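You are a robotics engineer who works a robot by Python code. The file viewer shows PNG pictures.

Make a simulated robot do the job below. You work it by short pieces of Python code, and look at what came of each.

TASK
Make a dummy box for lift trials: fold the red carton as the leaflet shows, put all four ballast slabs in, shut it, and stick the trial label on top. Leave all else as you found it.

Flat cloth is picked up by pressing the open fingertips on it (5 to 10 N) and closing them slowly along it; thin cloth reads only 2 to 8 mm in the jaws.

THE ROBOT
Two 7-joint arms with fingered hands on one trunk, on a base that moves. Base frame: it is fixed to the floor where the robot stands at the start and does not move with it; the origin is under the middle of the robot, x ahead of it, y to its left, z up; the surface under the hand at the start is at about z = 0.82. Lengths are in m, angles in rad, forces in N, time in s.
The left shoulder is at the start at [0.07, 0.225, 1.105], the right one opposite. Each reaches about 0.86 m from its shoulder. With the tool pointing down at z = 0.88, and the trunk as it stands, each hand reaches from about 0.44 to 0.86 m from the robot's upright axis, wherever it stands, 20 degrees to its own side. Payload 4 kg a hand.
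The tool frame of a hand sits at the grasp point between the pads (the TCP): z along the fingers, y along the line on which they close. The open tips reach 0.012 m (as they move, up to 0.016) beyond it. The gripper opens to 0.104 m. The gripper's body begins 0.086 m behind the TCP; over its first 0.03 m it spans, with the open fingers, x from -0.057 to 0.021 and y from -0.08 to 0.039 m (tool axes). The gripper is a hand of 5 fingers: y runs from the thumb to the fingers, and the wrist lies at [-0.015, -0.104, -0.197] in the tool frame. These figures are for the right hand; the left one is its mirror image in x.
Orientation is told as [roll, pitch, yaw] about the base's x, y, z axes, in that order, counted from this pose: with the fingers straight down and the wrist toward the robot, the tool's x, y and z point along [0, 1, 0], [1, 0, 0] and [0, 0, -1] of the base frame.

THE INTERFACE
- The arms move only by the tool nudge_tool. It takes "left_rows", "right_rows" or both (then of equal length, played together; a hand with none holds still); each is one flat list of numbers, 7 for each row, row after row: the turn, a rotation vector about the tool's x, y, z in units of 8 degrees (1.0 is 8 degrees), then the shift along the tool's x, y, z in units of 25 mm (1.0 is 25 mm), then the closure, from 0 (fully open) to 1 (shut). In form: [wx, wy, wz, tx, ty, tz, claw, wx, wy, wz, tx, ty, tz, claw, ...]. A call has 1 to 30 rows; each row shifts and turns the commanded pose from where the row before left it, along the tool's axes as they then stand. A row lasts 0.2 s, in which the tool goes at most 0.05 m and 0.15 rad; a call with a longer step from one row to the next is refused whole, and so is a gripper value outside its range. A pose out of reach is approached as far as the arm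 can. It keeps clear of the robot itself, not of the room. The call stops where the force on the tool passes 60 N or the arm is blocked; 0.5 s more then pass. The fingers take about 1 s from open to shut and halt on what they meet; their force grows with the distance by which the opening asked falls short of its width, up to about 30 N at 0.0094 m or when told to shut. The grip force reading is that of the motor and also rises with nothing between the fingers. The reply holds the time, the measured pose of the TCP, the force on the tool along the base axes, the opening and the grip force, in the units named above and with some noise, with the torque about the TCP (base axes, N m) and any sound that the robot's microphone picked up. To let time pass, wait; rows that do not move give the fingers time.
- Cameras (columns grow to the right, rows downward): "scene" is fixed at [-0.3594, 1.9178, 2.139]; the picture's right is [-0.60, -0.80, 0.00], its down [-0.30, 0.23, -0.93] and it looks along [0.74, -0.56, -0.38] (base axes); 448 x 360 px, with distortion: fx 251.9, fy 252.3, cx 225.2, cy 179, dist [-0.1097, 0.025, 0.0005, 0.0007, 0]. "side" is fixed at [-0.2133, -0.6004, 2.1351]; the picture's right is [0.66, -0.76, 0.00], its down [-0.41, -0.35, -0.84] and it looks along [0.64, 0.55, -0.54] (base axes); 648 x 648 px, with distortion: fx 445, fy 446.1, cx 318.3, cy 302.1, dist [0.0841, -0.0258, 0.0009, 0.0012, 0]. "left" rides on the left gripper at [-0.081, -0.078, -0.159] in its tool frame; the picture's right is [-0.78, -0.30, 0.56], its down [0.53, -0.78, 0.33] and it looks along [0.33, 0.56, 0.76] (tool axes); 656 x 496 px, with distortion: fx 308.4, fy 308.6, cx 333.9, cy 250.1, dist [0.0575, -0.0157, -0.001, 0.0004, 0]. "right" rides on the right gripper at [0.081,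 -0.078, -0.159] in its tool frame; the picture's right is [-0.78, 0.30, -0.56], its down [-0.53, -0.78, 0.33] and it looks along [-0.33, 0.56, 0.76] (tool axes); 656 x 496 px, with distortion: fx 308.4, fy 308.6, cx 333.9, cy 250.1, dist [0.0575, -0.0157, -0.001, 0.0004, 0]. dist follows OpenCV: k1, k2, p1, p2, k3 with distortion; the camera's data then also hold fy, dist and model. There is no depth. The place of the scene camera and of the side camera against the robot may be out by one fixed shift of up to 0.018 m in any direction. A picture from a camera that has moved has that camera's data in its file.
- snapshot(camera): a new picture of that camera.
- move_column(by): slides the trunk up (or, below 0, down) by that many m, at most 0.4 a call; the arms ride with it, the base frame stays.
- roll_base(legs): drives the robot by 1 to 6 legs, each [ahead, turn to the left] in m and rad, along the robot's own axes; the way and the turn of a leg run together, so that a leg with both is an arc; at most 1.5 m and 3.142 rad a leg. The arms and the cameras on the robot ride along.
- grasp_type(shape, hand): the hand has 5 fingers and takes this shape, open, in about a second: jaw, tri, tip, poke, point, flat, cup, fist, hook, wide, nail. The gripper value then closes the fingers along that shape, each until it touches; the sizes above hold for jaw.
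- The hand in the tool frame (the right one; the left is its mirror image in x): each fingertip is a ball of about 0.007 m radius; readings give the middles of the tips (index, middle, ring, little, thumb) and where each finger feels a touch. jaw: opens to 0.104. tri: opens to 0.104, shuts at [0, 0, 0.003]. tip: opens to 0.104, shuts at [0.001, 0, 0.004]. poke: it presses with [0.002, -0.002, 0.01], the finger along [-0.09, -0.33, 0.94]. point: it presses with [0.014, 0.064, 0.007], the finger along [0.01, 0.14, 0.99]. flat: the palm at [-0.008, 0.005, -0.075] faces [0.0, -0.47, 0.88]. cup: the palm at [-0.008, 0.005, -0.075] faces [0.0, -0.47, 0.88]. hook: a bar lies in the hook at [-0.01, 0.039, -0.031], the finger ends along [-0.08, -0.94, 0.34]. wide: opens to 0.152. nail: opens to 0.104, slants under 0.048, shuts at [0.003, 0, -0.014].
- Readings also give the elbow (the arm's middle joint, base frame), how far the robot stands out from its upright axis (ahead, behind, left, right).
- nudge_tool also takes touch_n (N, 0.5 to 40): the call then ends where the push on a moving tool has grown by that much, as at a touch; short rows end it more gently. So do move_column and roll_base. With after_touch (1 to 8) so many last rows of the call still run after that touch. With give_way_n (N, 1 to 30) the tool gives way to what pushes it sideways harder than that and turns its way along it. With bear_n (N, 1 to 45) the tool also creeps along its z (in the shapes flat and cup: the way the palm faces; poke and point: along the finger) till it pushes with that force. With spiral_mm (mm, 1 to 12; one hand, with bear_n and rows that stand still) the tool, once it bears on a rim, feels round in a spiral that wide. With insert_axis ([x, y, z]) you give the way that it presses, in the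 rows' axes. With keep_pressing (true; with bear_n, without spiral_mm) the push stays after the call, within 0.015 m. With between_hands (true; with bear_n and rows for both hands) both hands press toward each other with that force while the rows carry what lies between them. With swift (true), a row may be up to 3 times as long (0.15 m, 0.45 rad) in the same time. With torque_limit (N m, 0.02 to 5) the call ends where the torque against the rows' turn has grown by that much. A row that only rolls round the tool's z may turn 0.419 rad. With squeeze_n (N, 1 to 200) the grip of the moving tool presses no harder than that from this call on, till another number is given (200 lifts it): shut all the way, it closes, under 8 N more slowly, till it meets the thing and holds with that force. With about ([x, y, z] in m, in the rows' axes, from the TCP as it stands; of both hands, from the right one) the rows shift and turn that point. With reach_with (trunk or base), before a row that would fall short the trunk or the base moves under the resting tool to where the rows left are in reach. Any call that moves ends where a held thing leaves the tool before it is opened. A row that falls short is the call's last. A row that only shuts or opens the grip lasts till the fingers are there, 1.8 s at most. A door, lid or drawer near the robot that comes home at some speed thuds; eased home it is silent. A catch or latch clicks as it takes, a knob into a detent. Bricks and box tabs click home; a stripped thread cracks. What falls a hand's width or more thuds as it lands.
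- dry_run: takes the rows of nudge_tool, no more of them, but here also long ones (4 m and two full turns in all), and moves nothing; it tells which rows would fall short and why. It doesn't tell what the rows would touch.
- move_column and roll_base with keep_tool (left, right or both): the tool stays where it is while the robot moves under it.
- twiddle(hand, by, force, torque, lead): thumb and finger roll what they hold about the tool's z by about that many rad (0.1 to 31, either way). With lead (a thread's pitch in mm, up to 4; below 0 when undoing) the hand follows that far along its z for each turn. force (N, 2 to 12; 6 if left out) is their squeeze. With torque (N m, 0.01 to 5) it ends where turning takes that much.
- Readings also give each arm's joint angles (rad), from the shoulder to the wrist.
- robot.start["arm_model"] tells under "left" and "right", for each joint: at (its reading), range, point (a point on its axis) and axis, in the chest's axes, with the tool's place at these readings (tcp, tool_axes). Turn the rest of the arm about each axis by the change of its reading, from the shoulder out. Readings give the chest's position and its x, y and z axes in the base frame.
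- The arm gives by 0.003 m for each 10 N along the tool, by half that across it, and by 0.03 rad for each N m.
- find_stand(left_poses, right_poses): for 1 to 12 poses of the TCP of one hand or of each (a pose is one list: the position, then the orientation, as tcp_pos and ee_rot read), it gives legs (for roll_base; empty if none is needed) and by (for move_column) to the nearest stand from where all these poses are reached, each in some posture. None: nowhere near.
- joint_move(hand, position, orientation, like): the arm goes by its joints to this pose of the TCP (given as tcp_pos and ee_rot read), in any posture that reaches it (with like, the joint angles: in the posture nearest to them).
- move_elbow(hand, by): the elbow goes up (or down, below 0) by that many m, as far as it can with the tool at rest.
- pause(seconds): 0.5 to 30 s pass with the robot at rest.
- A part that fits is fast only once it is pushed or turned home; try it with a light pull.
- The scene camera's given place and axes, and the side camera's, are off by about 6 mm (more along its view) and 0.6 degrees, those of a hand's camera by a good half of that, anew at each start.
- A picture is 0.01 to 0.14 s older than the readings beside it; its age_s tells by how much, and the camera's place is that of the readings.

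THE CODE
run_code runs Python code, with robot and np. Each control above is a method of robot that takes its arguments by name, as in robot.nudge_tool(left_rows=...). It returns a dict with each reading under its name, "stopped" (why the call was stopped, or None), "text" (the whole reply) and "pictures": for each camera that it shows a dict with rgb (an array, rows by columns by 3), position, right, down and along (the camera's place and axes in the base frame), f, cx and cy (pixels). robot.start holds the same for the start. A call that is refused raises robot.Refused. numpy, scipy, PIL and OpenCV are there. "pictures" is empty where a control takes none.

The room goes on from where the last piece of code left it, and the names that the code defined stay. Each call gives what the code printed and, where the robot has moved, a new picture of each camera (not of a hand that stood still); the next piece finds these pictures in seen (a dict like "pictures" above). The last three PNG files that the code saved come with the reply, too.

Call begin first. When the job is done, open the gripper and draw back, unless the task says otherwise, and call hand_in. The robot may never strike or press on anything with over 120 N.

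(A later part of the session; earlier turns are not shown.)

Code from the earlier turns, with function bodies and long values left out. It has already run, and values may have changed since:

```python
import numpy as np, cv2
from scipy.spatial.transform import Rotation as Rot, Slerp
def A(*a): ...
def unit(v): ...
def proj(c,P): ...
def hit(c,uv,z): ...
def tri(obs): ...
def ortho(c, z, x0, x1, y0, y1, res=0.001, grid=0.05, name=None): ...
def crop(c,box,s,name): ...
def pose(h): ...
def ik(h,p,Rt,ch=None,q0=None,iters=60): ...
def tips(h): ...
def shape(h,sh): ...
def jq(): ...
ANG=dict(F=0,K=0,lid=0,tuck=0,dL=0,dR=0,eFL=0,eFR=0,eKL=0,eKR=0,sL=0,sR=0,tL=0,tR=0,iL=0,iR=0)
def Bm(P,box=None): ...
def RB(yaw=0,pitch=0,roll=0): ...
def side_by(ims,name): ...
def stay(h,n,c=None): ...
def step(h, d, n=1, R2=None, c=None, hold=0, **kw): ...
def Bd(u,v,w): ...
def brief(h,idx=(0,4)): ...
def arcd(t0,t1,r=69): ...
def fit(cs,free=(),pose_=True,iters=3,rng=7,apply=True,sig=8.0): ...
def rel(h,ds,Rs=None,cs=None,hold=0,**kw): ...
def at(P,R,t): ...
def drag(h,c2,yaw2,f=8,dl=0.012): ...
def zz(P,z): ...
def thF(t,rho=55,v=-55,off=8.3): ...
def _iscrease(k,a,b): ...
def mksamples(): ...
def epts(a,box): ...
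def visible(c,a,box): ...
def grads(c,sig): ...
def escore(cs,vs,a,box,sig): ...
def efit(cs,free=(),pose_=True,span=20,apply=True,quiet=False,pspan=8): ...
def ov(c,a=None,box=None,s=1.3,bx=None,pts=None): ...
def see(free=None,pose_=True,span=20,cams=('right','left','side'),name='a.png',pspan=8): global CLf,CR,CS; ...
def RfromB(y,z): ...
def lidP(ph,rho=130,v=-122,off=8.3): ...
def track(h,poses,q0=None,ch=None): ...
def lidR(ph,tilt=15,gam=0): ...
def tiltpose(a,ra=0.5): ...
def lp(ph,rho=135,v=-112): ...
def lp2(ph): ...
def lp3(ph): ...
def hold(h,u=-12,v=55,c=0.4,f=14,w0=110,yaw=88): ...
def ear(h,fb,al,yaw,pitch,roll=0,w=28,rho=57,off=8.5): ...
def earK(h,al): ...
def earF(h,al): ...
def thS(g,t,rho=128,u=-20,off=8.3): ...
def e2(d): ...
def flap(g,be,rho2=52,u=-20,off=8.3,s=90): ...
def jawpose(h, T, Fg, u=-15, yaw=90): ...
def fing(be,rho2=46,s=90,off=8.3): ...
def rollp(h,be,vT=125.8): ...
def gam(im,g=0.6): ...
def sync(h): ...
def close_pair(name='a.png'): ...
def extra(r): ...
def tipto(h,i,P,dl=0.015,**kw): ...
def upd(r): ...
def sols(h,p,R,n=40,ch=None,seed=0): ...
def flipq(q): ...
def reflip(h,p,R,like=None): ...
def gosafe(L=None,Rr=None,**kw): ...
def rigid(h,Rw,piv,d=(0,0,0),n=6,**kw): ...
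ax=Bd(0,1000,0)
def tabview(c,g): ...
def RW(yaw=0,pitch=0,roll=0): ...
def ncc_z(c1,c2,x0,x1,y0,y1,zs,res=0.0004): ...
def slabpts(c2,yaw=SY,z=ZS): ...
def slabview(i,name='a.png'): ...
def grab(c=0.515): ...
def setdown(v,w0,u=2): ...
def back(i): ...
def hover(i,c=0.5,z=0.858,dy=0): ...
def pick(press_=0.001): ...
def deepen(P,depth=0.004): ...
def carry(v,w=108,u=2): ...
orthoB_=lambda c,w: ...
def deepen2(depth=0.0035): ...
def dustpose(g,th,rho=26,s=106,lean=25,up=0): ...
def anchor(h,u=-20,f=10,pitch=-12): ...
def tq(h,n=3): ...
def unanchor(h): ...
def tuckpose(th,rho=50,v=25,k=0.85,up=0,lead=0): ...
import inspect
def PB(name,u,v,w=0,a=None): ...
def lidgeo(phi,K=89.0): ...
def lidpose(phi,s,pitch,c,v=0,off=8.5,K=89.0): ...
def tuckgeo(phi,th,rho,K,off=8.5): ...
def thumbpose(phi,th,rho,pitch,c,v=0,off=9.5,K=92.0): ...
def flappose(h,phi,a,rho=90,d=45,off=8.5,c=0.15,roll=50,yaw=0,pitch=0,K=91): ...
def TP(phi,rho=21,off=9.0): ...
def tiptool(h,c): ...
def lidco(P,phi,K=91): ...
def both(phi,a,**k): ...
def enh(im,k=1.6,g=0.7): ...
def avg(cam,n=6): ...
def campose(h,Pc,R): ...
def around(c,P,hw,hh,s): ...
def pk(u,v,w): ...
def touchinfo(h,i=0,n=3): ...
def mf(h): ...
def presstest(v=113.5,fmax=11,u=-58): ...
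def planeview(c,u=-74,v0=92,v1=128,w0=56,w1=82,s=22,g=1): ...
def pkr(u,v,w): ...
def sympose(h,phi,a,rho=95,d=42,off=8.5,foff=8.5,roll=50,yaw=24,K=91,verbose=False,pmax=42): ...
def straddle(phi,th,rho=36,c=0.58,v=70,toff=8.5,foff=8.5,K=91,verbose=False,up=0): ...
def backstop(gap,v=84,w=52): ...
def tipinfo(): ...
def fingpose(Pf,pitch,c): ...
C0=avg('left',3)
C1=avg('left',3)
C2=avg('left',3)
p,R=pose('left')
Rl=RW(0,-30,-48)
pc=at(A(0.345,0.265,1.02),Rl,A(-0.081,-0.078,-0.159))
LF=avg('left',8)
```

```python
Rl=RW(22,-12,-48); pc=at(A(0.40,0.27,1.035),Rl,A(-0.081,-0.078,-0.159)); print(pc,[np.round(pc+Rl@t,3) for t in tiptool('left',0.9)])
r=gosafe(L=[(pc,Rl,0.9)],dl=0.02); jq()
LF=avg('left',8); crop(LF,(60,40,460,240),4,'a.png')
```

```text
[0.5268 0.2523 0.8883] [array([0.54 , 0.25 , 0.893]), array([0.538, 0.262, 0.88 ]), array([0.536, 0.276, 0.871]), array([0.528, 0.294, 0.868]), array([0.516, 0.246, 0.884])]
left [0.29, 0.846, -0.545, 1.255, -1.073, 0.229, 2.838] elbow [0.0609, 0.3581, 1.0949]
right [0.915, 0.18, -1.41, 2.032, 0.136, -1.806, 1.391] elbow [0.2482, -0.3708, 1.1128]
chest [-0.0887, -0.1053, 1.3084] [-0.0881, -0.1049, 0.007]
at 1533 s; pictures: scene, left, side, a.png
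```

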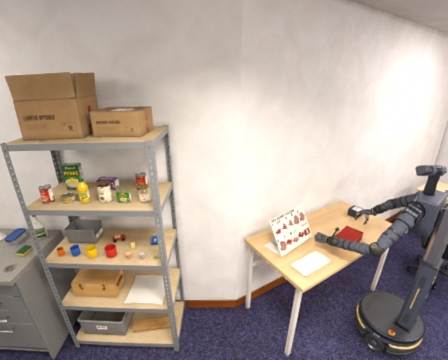

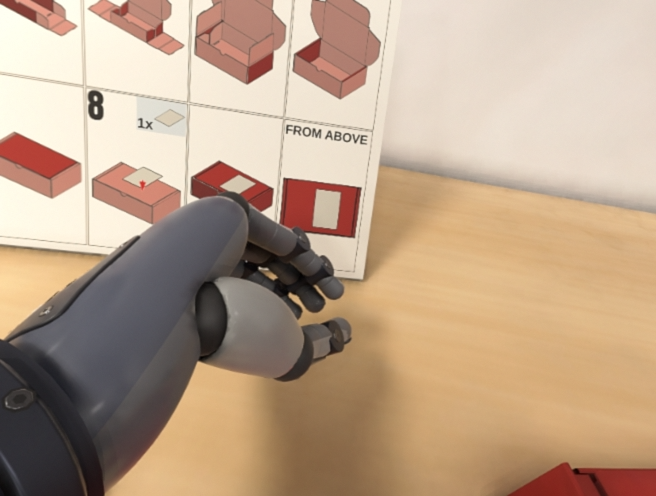

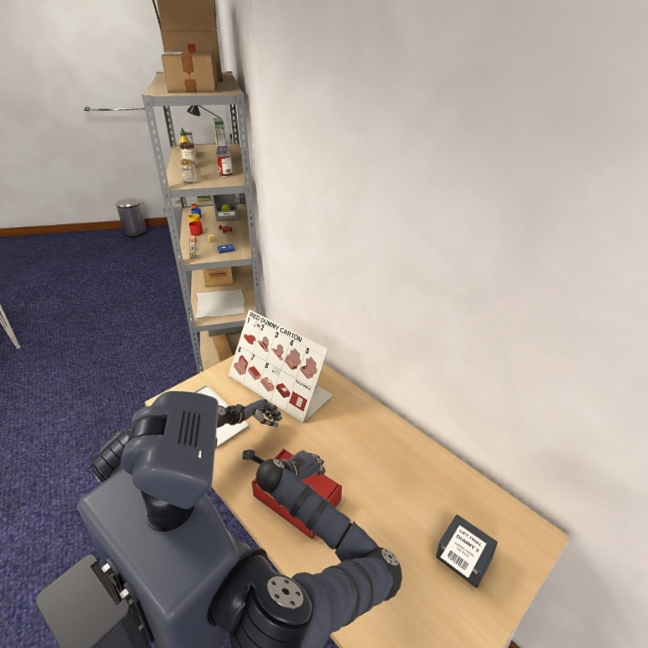

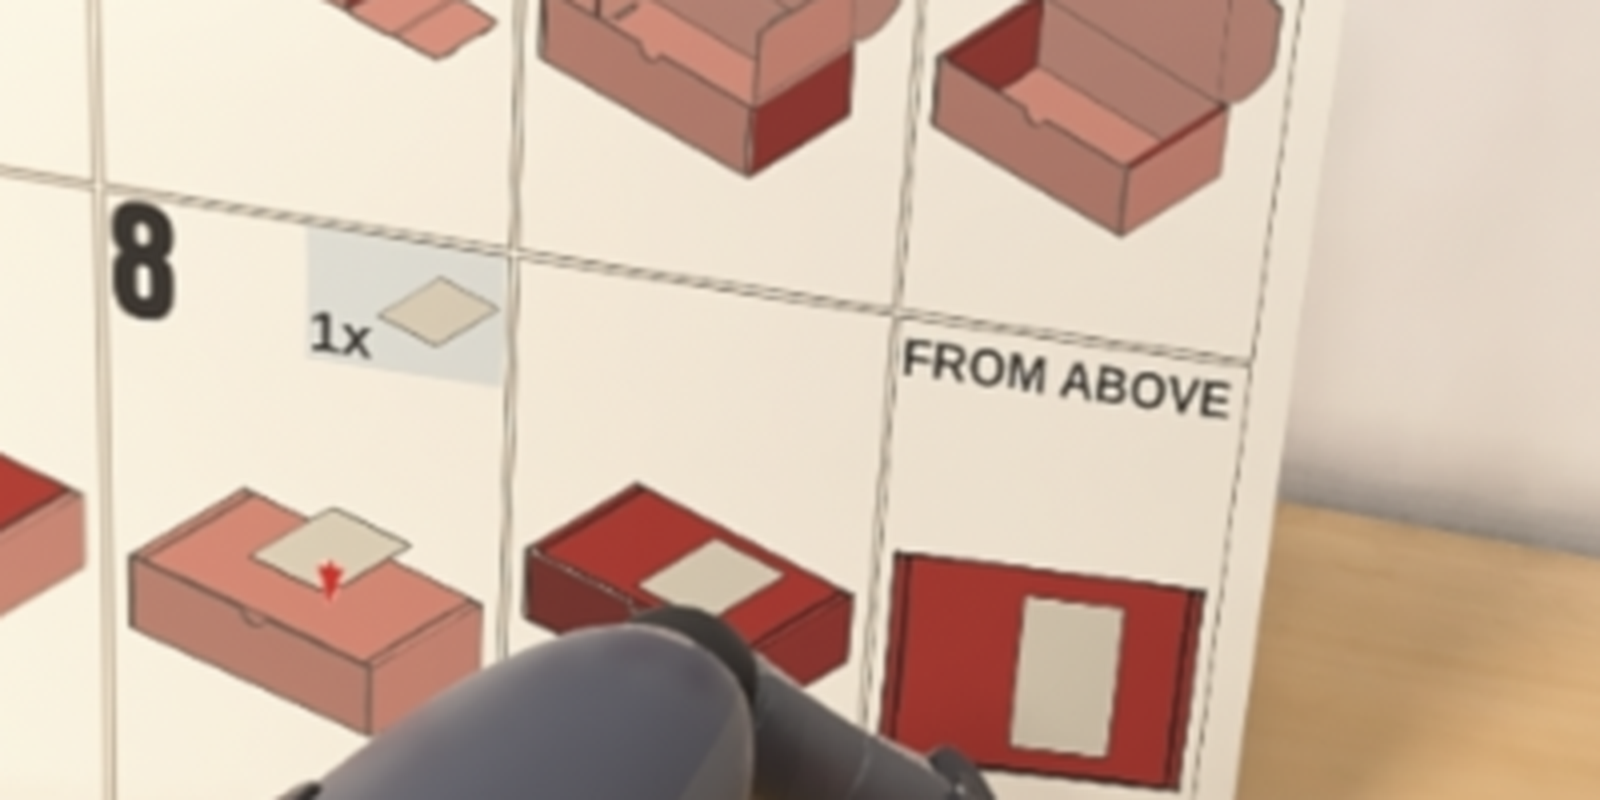

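```python
import cv2
H=cv2.getPerspectiveTransform(np.float32([[896,551],[1204,590],[1179,791],[878,760]]),np.float32([[119,78.8],[-119,78.8],[-119,-78.8],[119,-78.8]]))
L_=cv2.perspectiveTransform(np.float32([[[1025,596],[1124,608],[1107,758],[1010,746]]]),H)[0]; print(L_,L_.mean(0))
r=gosafe(L=[(A(0.45,0.28,1.0),RW(0,-20,-35),0.9)],dl=0.02)
r=gosafe(Rr=[(A(0.42,-0.25,1.05),RW(0,-10,10),0.45),(A(0.47,-0.36,1.05),RW(0,-10,25),0.45)],dl=0.025); jq()
D1=avg('right',4)
```

```text
[[ 19.1196  57.5776]
 [-58.0625  57.7377]
 [-58.2372 -58.7302]
 [ 18.8332 -57.3969]] [-19.5867  -0.2029]
left [0.033, 1.244, -0.342, 1.607, -0.775, 0.379, 2.498] elbow [0.0035, 0.4298, 1.1965]
right [0.82, 1.222, -1.025, 1.951, 0.965, -0.623, 0.962] elbow [0.0828, -0.6369, 1.2286]
chest [-0.0889, -0.107, 1.3101] [-0.0881, -0.1049, 0.007]
at 1538 s; pictures: scene, right, left, side
```

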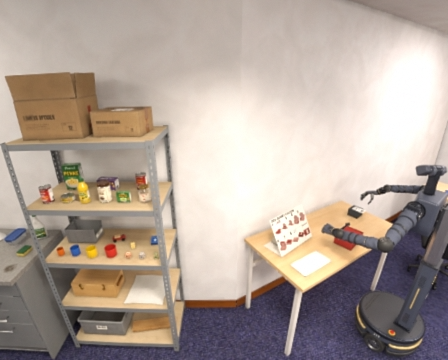

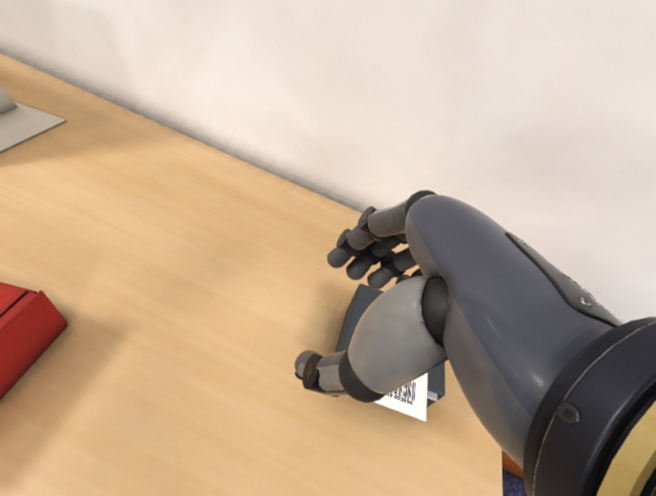

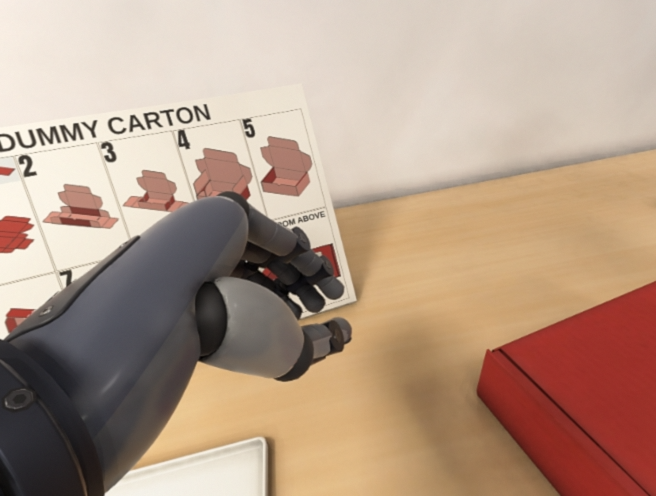

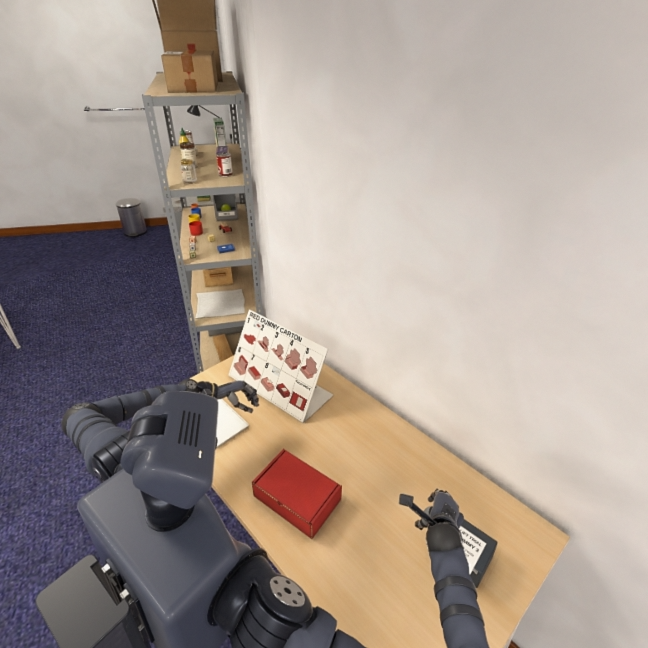

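```python
r=gosafe(Rr=[(A(0.55,-0.55,1.02),RW(0,-12,35),0.9)],dl=0.025); D1=avg('right',4); jq()
r=gosafe(Rr=[(A(0.47,-0.53,0.99),RW(0,-25,40),0.9),(A(0.465,-0.50,0.915),RW(0,-35,45),0.9)],dl=0.02); D2=avg('right',4); jq()
side_by([crop(D1,(0,150,400,496),2.1,'a.png'),crop(D2,(0,120,400,466),2.1,'a.png')],'a.png')
```

```text
left [0.033, 1.246, -0.342, 1.609, -0.775, 0.379, 2.499] elbow [0.0035, 0.4298, 1.1965]
right [0.791, 1.059, -0.801, 1.025, 2.161, -0.787, -0.457] elbow [0.1147, -0.6102, 1.1967]
chest [-0.0886, -0.107, 1.3096] [-0.0881, -0.1049, 0.007]
left [0.033, 1.244, -0.342, 1.607, -0.777, 0.379, 2.498] elbow [0.0035, 0.4298, 1.1965]
right [0.115, 0.724, -0.054, 1.056, 2.433, -0.902, -1.251] elbow [0.0288, -0.5479, 1.0642]
chest [-0.0888, -0.1067, 1.3104] [-0.0881, -0.1049, 0.007]
at 1543 s; pictures: scene, right, side, a.png
```

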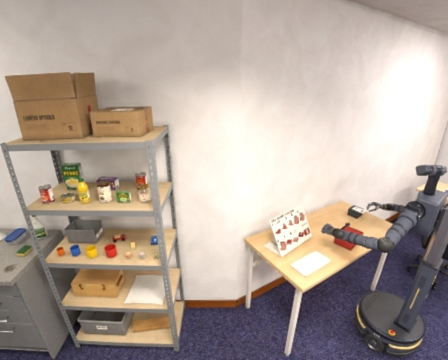

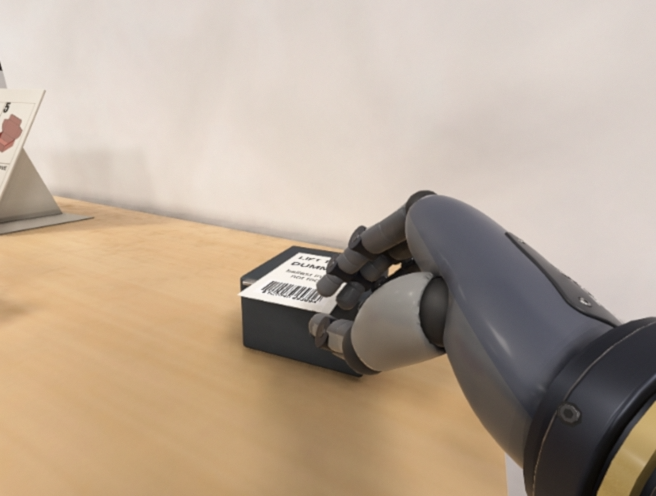

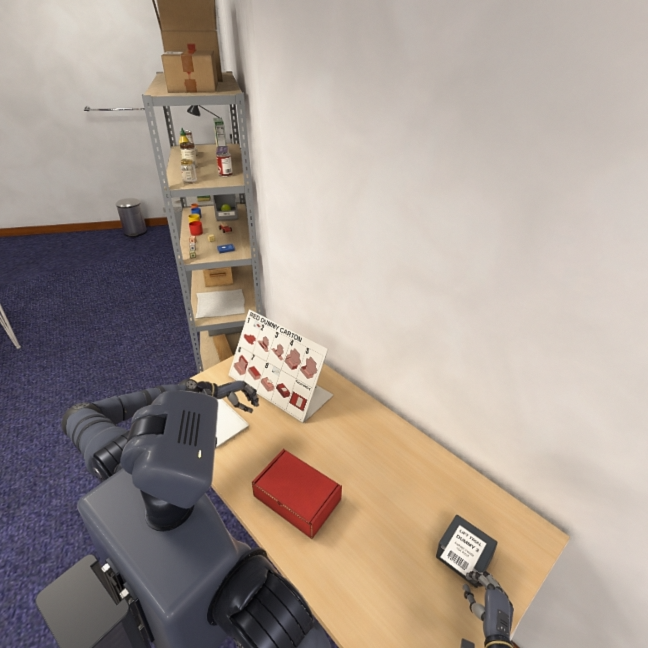

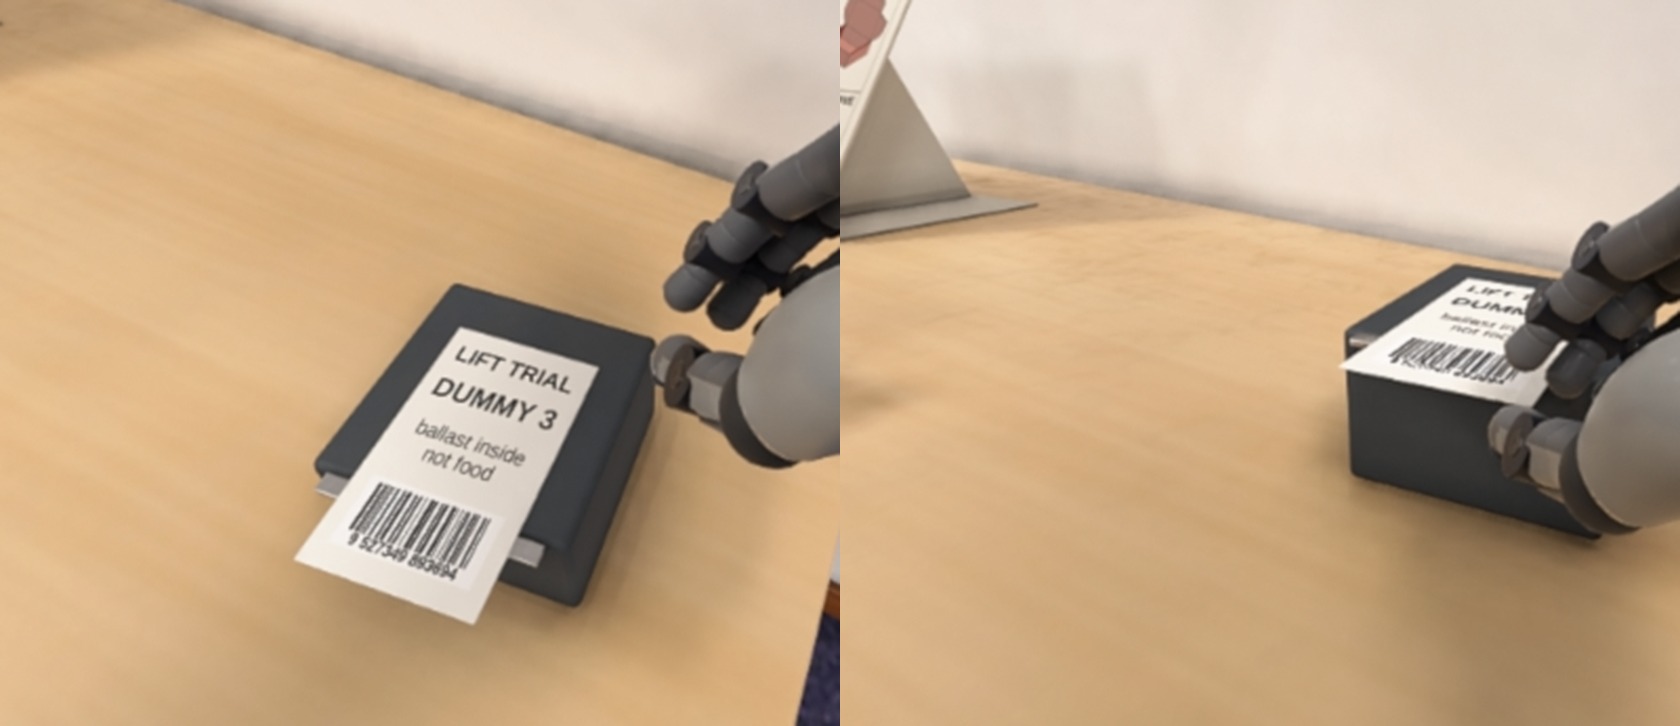

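```python
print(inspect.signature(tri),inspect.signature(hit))
f1=lambda x,y:(x/2.1-0.26,150+y/2.1-0.26); f2=lambda x,y:((x-840)/2.1-0.26,120+y/2.1-0.26)
NL=tri([(D1,f1(294,559)),(D2,f2(1339,367))]); FLf=tri([(D1,f1(459,327)),(D2,f2(1466,279))]); print(NL,FLf)
```

```text
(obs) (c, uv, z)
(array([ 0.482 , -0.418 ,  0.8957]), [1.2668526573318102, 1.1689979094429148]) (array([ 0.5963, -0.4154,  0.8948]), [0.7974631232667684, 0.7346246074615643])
at 1543 s; pictures: none, as the robot has not moved
```

```python
ZL=0.8953
LC=np.array([hit(D1,f1(*q),ZL) for q in ((294,559),(473,625),(600,367),(459,327))]); print(LC)
print([round(np.linalg.norm(LC[i]-LC[(i+1)%4])*1000,1) for i in range(4)])
ax=unit(LC[2]+LC[3]-LC[0]-LC[1]); print('yaw',np.degrees(np.arctan2(ax[1],ax[0])),'centre',LC.mean(0))
for nm,q in (('disp FL',(456,284)),('disp FR',(655,340)),('disp NL',(316,465)),('disp NR',(570,550)),('bar L',(317,489)),('bar R',(540,567))): print(nm,hit(D1,f1(*q),ZL-0.002))
print('bottom',hit(D1,f1(578,606),0.821),hit(D2,f2(1352,472),0.821))
enh(crop(D2,(225,235,375,385),6,'a.png'),1.2).save('a.png')
ortho(D1,ZL,0.45,0.65,-0.55,-0.36,res=0.00022,grid=0.02,name='b.png')
```

```text
[[[ 0.4818 -0.4169  0.8953]]

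 [[ 0.4826 -0.4927  0.8953]]

 [[ 0.5979 -0.4922  0.8953]]

 [[ 0.5959 -0.4148  0.8953]]]
[np.float64(75.9), np.float64(115.3), np.float64(77.4), np.float64(114.1)]
Traceback (most recent call last):
  File "code213", line 4, in <module>
    ax=unit(LC[2]+LC[3]-LC[0]-LC[1]); print('yaw',np.degrees(np.arctan2(ax[1],ax[0])),'centre',LC.mean(0))
                                                                        ~~^^^
IndexError: index 1 is out of bounds for axis 0 with size 1
at 1543 s; pictures: none, as the robot has not moved
```

```python
LC=LC.reshape(4,3)
ax=unit(LC[2]+LC[3]-LC[0]-LC[1]); print('yaw',np.degrees(np.arctan2(ax[1],ax[0])),'centre',LC.mean(0))
for nm,q in (('disp FL',(456,284)),('disp FR',(655,340)),('disp NL',(316,465)),('disp NR',(570,550)),('bar L',(317,489)),('bar R',(540,567))): print(nm,hit(D1,f1(*q),ZL-0.002))
print('bottom',hit(D1,f1(578,606),0.821),hit(D2,f2(1352,472),0.821))
enh(crop(D2,(225,235,375,385),6,'a.png'),1.2).save('a.png')
ortho(D1,ZL,0.45,0.65,-0.55,-0.36,res=0.00022,grid=0.02,name='b.png')
```

```text
yaw 0.6460078532137535 centre [ 0.5396 -0.4542  0.8953]
disp FL [[ 0.6215 -0.3965  0.8933]]
disp FR [[ 0.6237 -0.5121  0.8933]]
disp NL [[ 0.515  -0.3976  0.8933]]
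disp NR [[ 0.517  -0.5147  0.8933]]
bar L [[ 0.5068 -0.4051  0.8933]]
bar R [[ 0.5078 -0.5063  0.8933]]
bottom [[ 0.5171 -0.5139  0.821 ]] [[ 0.5172 -0.3973  0.821 ]]
at 1543 s; pictures: a.png, b.png
```

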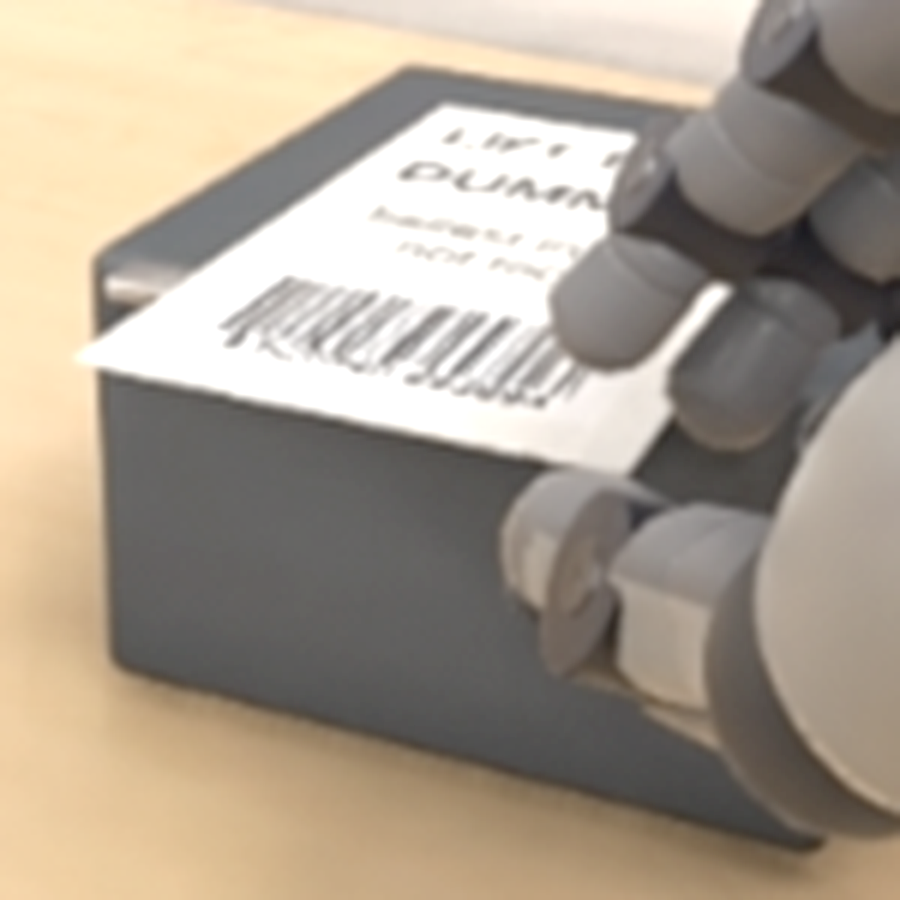

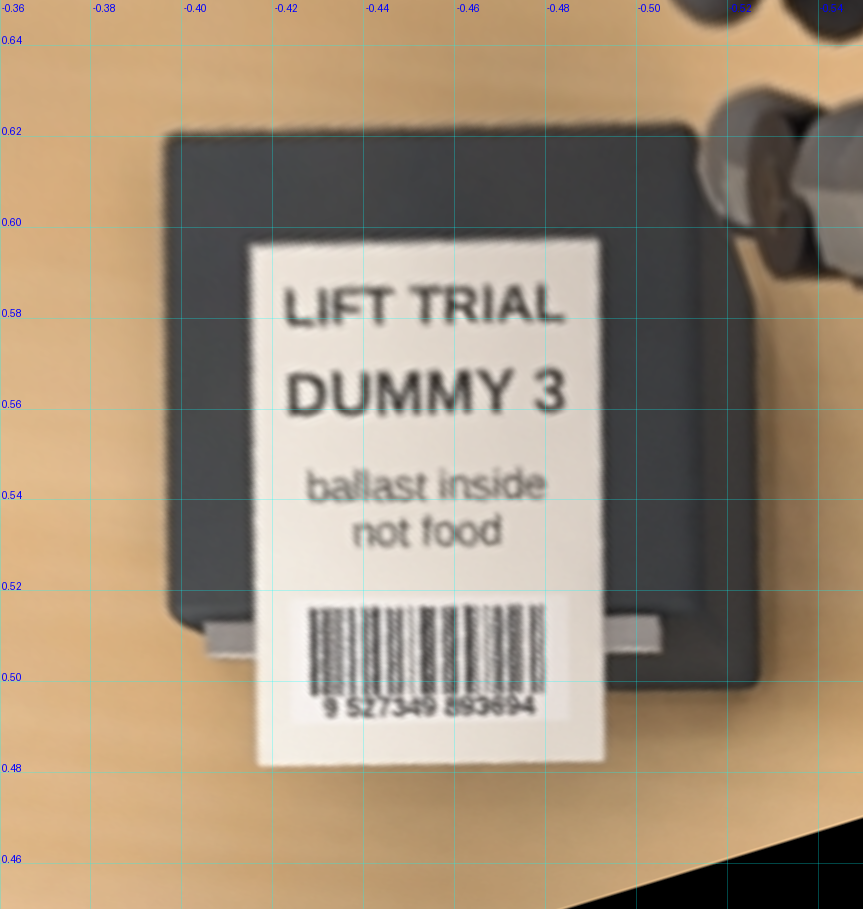

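```python
r=gosafe(Rr=[(A(0.42,-0.45,1.02),RW(0,-35,45),0.9)],dl=0.025)
shape('right','tip')
for c in (0.0,0.7,0.85,1.0):
    r=upd(robot.nudge_tool(right_rows=stay('right',3,c),squeeze_n=10)); print(c,np.round(np.array(r['right_fingertips'])*1000,1).tolist(),r['right_width'])
def RUP(yaw=0,tilt=0,roll=0):
    Rb=np.array([[0,0,1],[-1,0,0],[0,-1,0]],float)
    return Rot.from_euler('ZYX',[yaw,tilt,roll],degrees=True).as_matrix()@Rb
print(RUP(0,15))
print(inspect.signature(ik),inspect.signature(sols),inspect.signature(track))
for nm,p,R in (('pick',A(0.492,-0.455,0.895),RUP(0.6)),('pulled',A(0.37,-0.455,0.92),RUP(0.6)),('place',Bm((-48,-19.6,97)),RUP(4.7,15))):
    for q0 in ([0.3,0.3,0.0,1.3,2.5,-0.5,1.5],[0.3,0.3,0.0,1.3,1.5,0.5,2.5],[0.5,0.2,-0.5,1.3,-1.5,0.5,-0.5]):
        q,e,m,el=ik('right',p,R,q0=np.array(q0)); print(nm,np.round(q,2),round(e,4),round(m,2),np.round(el,2))
```

```text
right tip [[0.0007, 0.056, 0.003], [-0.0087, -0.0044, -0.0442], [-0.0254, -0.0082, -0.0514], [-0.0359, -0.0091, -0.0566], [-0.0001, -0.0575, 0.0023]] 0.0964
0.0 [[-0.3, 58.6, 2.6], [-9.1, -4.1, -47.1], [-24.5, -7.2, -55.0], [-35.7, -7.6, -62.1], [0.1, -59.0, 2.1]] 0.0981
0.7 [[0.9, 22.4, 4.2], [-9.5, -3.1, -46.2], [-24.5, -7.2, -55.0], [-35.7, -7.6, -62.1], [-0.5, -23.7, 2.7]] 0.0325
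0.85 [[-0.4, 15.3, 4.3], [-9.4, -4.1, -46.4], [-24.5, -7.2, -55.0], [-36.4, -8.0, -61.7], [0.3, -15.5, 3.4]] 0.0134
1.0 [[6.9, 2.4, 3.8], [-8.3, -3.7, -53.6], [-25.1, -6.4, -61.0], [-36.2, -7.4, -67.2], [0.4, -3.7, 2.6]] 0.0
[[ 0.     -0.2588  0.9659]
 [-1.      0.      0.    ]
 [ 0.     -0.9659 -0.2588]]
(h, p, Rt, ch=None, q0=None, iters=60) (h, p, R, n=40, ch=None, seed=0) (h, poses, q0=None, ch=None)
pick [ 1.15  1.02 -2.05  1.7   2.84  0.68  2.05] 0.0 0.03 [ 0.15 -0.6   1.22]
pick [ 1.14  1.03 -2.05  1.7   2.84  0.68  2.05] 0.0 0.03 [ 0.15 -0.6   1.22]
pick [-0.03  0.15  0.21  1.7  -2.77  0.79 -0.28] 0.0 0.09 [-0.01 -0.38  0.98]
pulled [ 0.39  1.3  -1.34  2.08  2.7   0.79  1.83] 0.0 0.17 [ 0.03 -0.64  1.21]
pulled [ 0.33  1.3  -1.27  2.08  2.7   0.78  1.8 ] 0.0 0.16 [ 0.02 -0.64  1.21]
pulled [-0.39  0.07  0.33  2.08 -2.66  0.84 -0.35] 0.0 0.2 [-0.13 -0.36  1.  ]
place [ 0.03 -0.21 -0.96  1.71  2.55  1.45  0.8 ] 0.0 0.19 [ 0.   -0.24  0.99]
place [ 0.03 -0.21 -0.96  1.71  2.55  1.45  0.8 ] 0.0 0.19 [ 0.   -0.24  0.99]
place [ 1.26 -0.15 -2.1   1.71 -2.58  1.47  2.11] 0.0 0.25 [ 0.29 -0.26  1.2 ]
at 1552 s; pictures: scene, right, side
```

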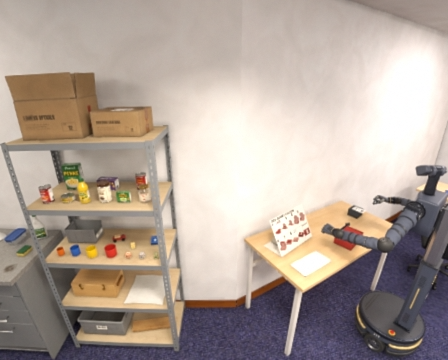

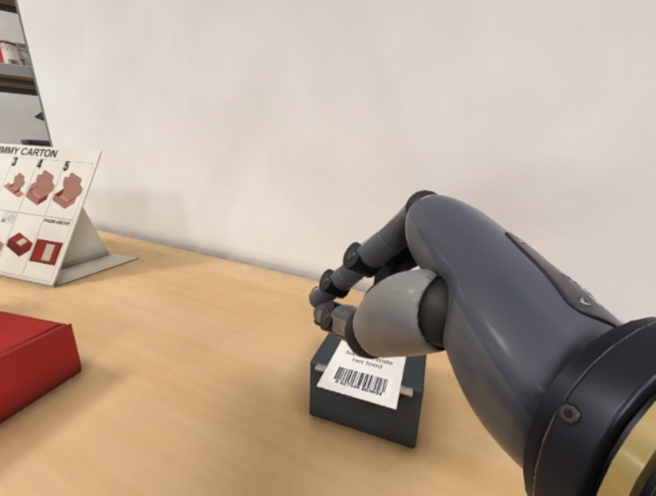

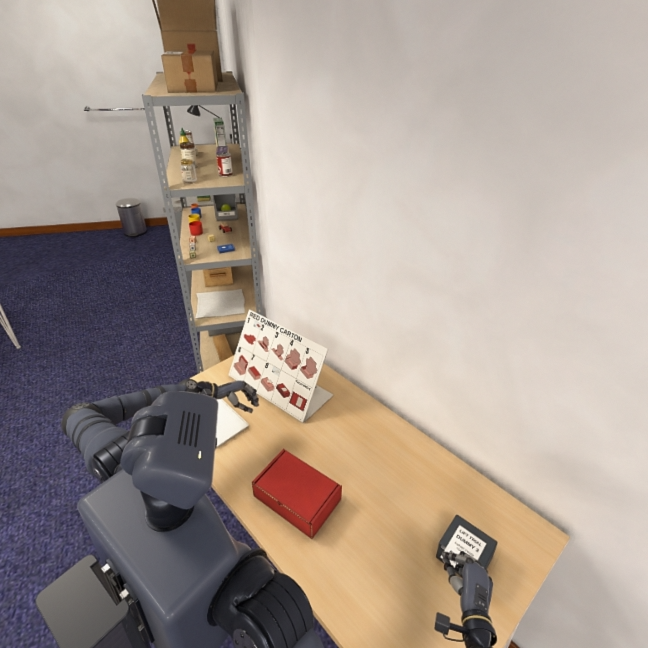

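```python
r=upd(robot.nudge_tool(right_rows=stay('right',3,0.7),squeeze_n=200))
PATH=[(A(0.40,-0.455,1.02),RUP(0.6)),(A(0.45,-0.455,0.895),RUP(0.6)),(A(0.492,-0.455,0.895),RUP(0.6)),(A(0.39,-0.455,0.91),RUP(0.6)),(A(0.37,-0.35,0.97),RUP(2,5)),(A(0.36,-0.15,0.98),RUP(4,10)),(Bm((-48,-19.6,140)),RUP(4.7,15)),(Bm((-48,-19.6,97)),RUP(4.7,15)),(Bm((-100,-19.6,97)),RUP(4.7,15))]
for q0 in ([0.6,0.9,-1.2,1.9,-0.5,-0.7,-1.5],[0.9,1.0,-1.8,1.9,-0.3,-0.7,-1.1],[0.2,0.6,-0.6,1.9,-0.6,-0.7,-2.2]):
    q=np.array(q0); print('---')
    for p,R in PATH:
        q,e,m,el=ik('right',p,R,q0=q); print(np.round(q,2),round(e,4),round(m,2),np.round(el,2))
```

```text
---
[ 0.58  1.44 -1.25  2.26 -0.04 -0.81 -1.59] 0.0 0.25 [ 0.02 -0.65  1.26]
[ 0.51  1.13 -1.3   1.82 -0.28 -0.67 -1.47] 0.0 0.7 [ 0.06 -0.62  1.17]
[ 0.6   1.06 -1.31  1.7  -0.17 -0.61 -1.56] 0.0 0.82 [ 0.09 -0.61  1.16]
[ 0.37  1.25 -1.28  2.01 -0.4  -0.75 -1.37] 0.0 0.51 [ 0.03 -0.64  1.2 ]
[ 0.51  1.12 -1.3   2.31 -0.09 -1.14 -1.67] 0.0 0.2 [ 0.07 -0.62  1.17]
[ 0.48  0.41 -1.24  2.18 -0.12 -1.67 -1.94] 0.0 0.33 [ 0.13 -0.44  1.03]
[ 0.52 -0.04 -1.33  1.8  -0.14 -1.76 -1.91] 0.0 0.25 [ 0.15 -0.3   1.02]
[ 0.48 -0.02 -1.37  1.71 -0.17 -1.64 -1.85] 0.0 0.37 [ 0.14 -0.3   1.02]
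[ 0.16 -0.06 -1.23  1.81 -0.48 -1.63 -2.07] 0.0 0.34 [ 0.04 -0.29  0.98]
---
[ 1.16  1.44 -1.87  2.26 -0.08 -0.81 -1.48] 0.0 0.25 [ 0.04 -0.65  1.28]
[ 1.01  1.12 -1.94  1.82 -0.37 -0.74 -1.14] 0.0 0.63 [ 0.11 -0.62  1.22]
[ 1.06  1.04 -1.93  1.7  -0.29 -0.67 -1.17] 0.0 0.64 [ 0.14 -0.6   1.21]
[ 0.95  1.24 -1.96  2.01 -0.46 -0.83 -1.12] 0.0 0.51 [ 0.08 -0.64  1.23]
[ 1.07  1.11 -1.93  2.31 -0.11 -1.17 -1.39] 0.0 0.2 [ 0.12 -0.62  1.22]
[ 1.28  0.36 -2.02  2.18  0.31 -1.59 -1.15] 0.0 0.33 [ 0.28 -0.43  1.21]
[ 1.23 -0.09 -1.94  1.8   0.54 -1.6  -1.16] 0.0 0.31 [ 0.29 -0.28  1.19]
[ 1.02 -0.05 -1.88  1.71  0.34 -1.59 -1.28] 0.0 0.36 [ 0.26 -0.29  1.13]
[ 0.98 -0.07 -1.93  1.81  0.31 -1.71 -1.2 ] 0.0 0.3 [ 0.25 -0.29  1.12]
---
[-0.25  1.24 -0.29  2.26  0.11 -0.82 -1.97] 0.0 0.25 [-0.03 -0.64  1.19]
[-0.05  0.89 -0.51  1.82 -0.02 -0.6  -2.14] 0.0 0.7 [-0.01 -0.58  1.09]
[ 0.11  0.85 -0.58  1.7   0.06 -0.59 -2.21] 0.0 0.79 [ 0.02 -0.57  1.08]
[-0.29  0.97 -0.39  2.01 -0.15 -0.63 -2.  ] 0.0 0.51 [-0.06 -0.6   1.12]
[-0.1   0.87 -0.56  2.31 -0.04 -1.11 -2.15] 0.0 0.2 [-0.02 -0.57  1.09]
[ 0.05  0.16 -0.83  2.18 -0.37 -1.54 -2.43] 0.0 0.33 [ 0.01 -0.37  0.98]
[ 0.32 -0.1  -1.17  1.8  -0.33 -1.7  -2.12] 0.0 0.3 [ 0.09 -0.28  1.  ]
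[ 0.39 -0.04 -1.28  1.71 -0.26 -1.62 -1.96] 0.0 0.36 [ 0.11 -0.3   1.01]
[ 0.13 -0.07 -1.21  1.81 -0.5  -1.61 -2.1 ] 0.0 0.33 [ 0.03 -0.29  0.98]
at 1553 s; pictures: scene, right, side
```

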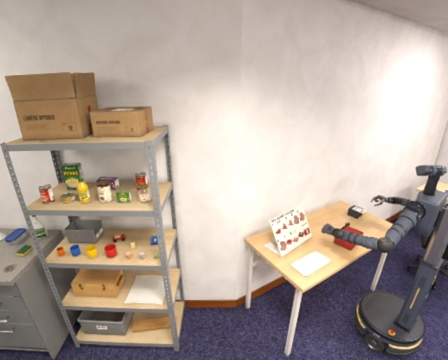

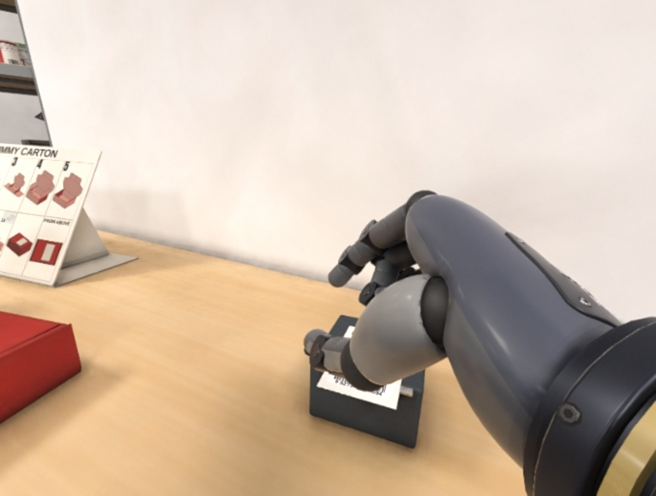

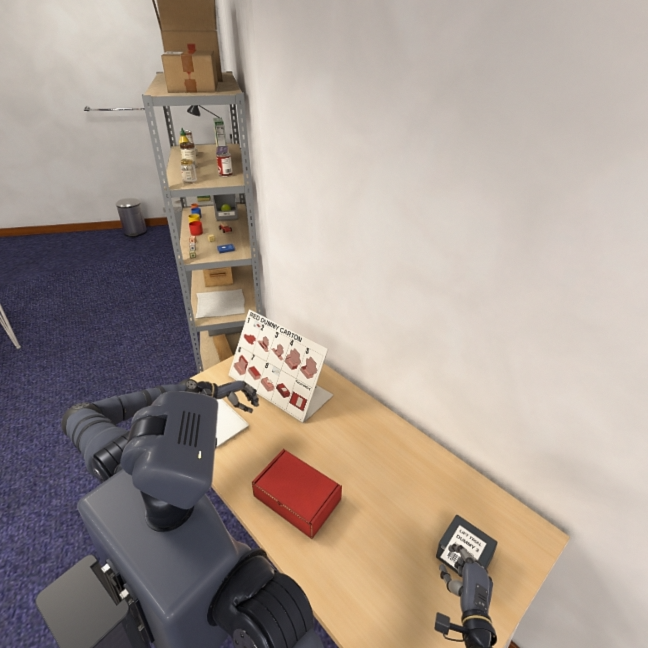

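```python
r=upd(robot.roll_base(legs=[[-0.08,0.0]])); jq()
r=gosafe(Rr=[(A(0.42,-0.42,1.12),RW(0,-35,30),0.7)],dl=0.025); jq()
reflip('right',A(0.42,-0.42,1.10),RUP(0.6),like=[0.6,1.1,-1.25,1.9,0.0,-0.8,-1.6])
r=gosafe(Rr=[(A(0.42,-0.455,0.96),RUP(0.6),0.7),(A(0.435,-0.455,0.897),RUP(0.6),0.7)],dl=0.02); jq()
D3=avg('right',4); print(pose('right')[0],np.round(tips('right'),4))
def mark(c,Ps,box,s,name='a.png'):
    im=crop(c,box,s,name); from PIL import ImageDraw; d=ImageDraw.Draw(im)
    for q in proj(c,np.array(Ps)):
        x,y=(q[0]+0.5-box[0])*s,(q[1]+0.5-box[1])*s; d.line([x-6,y,x+6,y],fill=(0,255,0)); d.line([x,y-6,x,y+6],fill=(0,255,0))
    im.save(name); return im
mark(D3,list(LC)+[tips('right')[0],tips('right')[4]],(150,130,450,430),3.2)
```

```text
left [0.033, 1.248, -0.342, 1.611, -0.775, 0.379, 2.501] elbow [-0.0753, 0.4282, 1.1975]
right [-0.243, 0.902, 0.112, 1.679, 2.395, -0.586, -0.925] elbow [-0.1242, -0.5944, 1.1067]
chest [-0.1676, -0.1066, 1.3083] [-0.1702, -0.1036, 0.005]
left [0.033, 1.248, -0.342, 1.611, -0.775, 0.379, 2.501] elbow [-0.0753, 0.4282, 1.1975]
right [1.04, 1.417, -1.349, 1.885, 2.342, 0.075, -0.497] elbow [-0.036, -0.6542, 1.2768]
chest [-0.1682, -0.1059, 1.3063] [-0.1701, -0.1036, 0.005]
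target q [ 0.95  1.22 -1.21  2.13  0.44 -0.98 -1.96] 0.0 0.38
code217:3: UserWarning: Gimbal lock detected. Setting third angle to zero since it is not possible to uniquely determine all angles.
  reflip('right',A(0.42,-0.42,1.10),RUP(0.6),like=[0.6,1.1,-1.25,1.9,0.0,-0.8,-1.6])
left [0.033, 1.251, -0.342, 1.613, -0.775, 0.377, 2.505] elbow [-0.0798, 0.4298, 1.1976]
right [0.974, 1.225, -1.234, 2.133, 0.45, -0.977, -1.962] elbow [0.0124, -0.6349, 1.2396]
chest [-0.1691, -0.1056, 1.3062] [-0.1701, -0.1036, 0.005]
left [0.033, 1.253, -0.342, 1.613, -0.775, 0.377, 2.505] elbow [-0.0798, 0.4298, 1.1976]
right [0.611, 1.007, -1.267, 1.627, -0.101, -0.583, -1.649] elbow [0.0163, -0.5964, 1.1551]
chest [-0.169, -0.1056, 1.3062] [-0.1701, -0.1036, 0.005]
[ 0.4365 -0.4545  0.8938] [[ 0.4412 -0.4544  0.8709]
 [ 0.3891 -0.4467  0.8979]
 [ 0.3805 -0.4303  0.9008]
 [ 0.3744 -0.4188  0.902 ]
 [ 0.4391 -0.4549  0.9166]]
at 1563 s; pictures: scene, right, left, side, a.png
```

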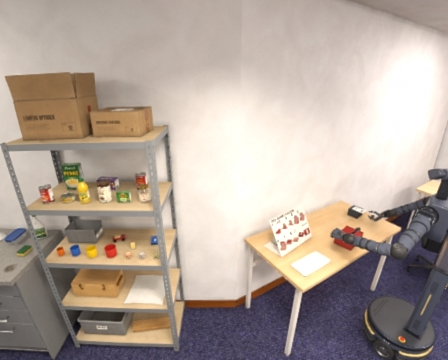

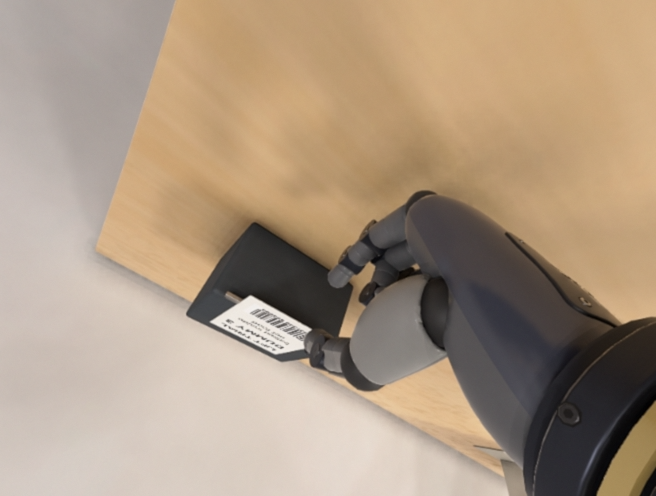

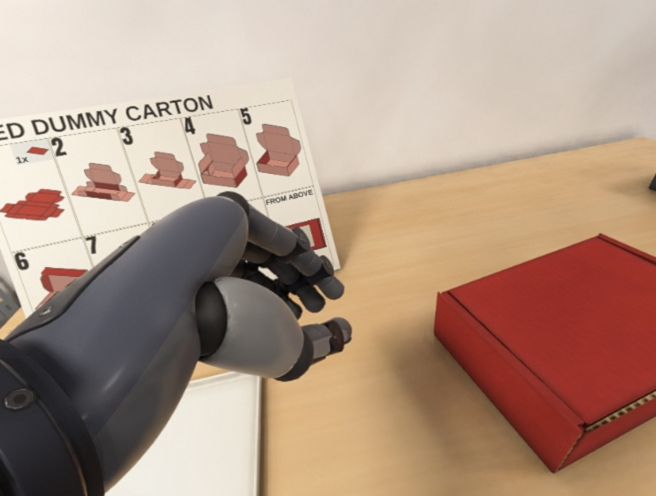

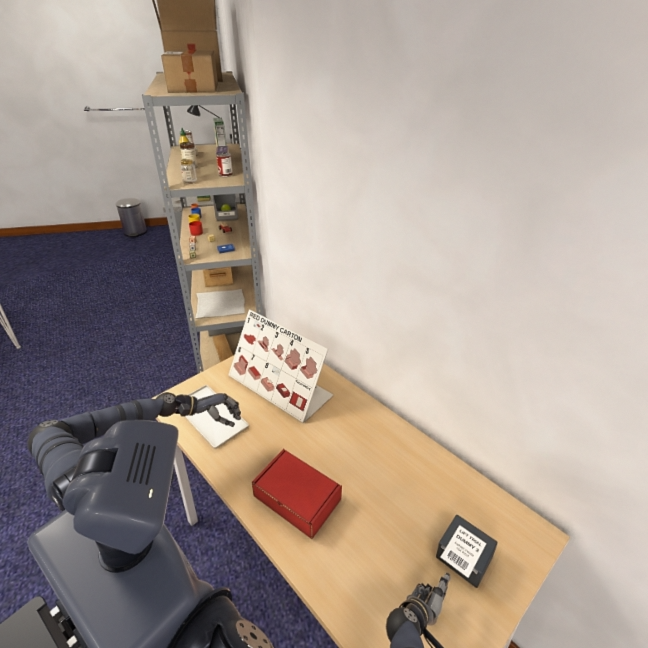

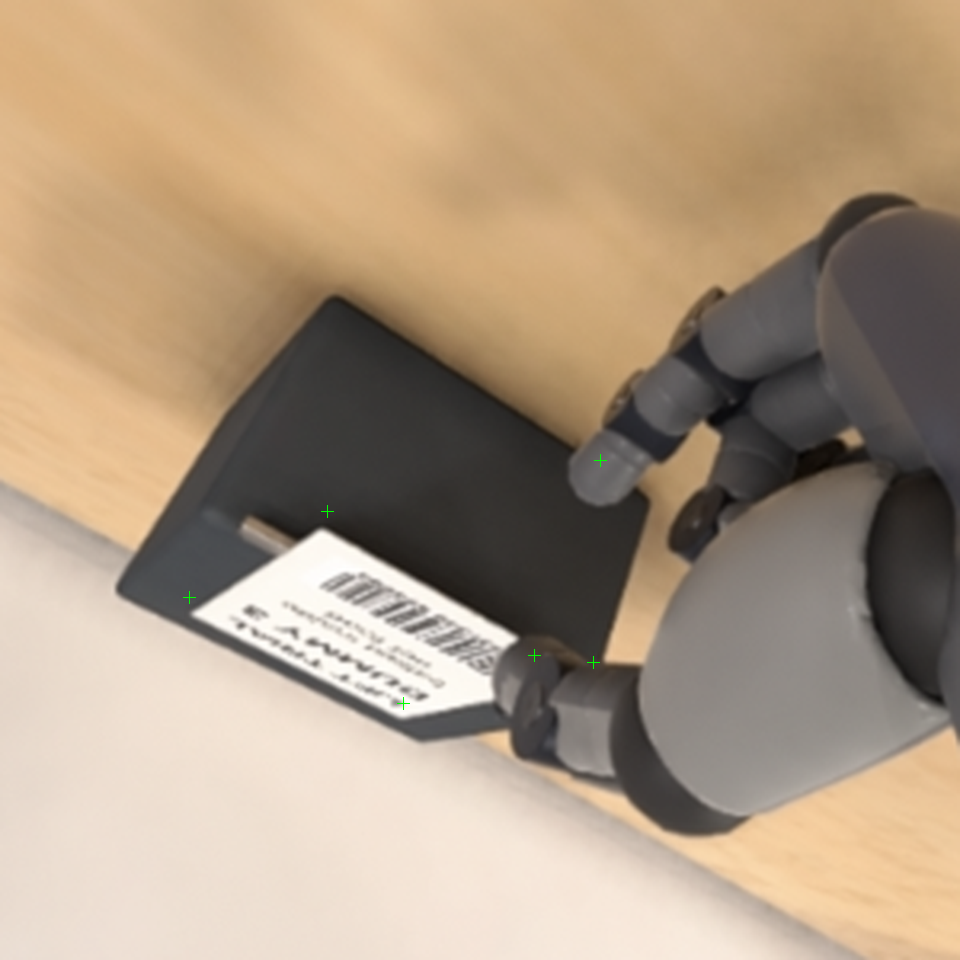

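```python
g3=lambda x,y:(150+x/3.2-0.5,130+y/3.2-0.5)
BI=A(-0.5,4.2)   # seen minus projected, from the fingertips
for z in (0.894,0.896,0.898):
    print(z,[np.round(hit(D3,A(*g3(*q))-BI,z)[0],4).tolist() for q in ((323,528),(190,612),(403,719))])
r=gosafe(Rr=[(A(0.47,-0.4535,0.8965),RUP(0.6),0.7)],dl=0.008); D4=avg('right',4); print(pose('right')[0])
r=gosafe(Rr=[(A(0.486,-0.4535,0.8965),RUP(0.6),0.7)],dl=0.004,hold=2,touch_n=2); D5=avg('right',4); print(pose('right')[0],r['right_force'],r.get('right_touch'))
side_by([mark(D4,list(LC)+[tips('right')[0]*0+pose('right')[0]],(190,200,390,400),4),mark(D5,list(LC)+[tips('right')[0],tips('right')[4]],(190,200,390,400),4)],'a.png')
```

```text
0.894 [[0.4881, -0.4918, 0.894], [0.6035, -0.4907, 0.894], [0.6033, -0.4113, 0.894]]
0.896 [[0.4829, -0.4929, 0.896], [0.5955, -0.4919, 0.896], [0.5953, -0.4144, 0.896]]
0.898 [[0.4777, -0.4941, 0.898], [0.5875, -0.4931, 0.898], [0.5874, -0.4175, 0.898]]
[ 0.4694 -0.4537  0.898 ]
[ 0.4856 -0.4545  0.8965] [-0.1, -0.2, 0.7] None
at 1566 s; pictures: scene, right, side, a.png
```

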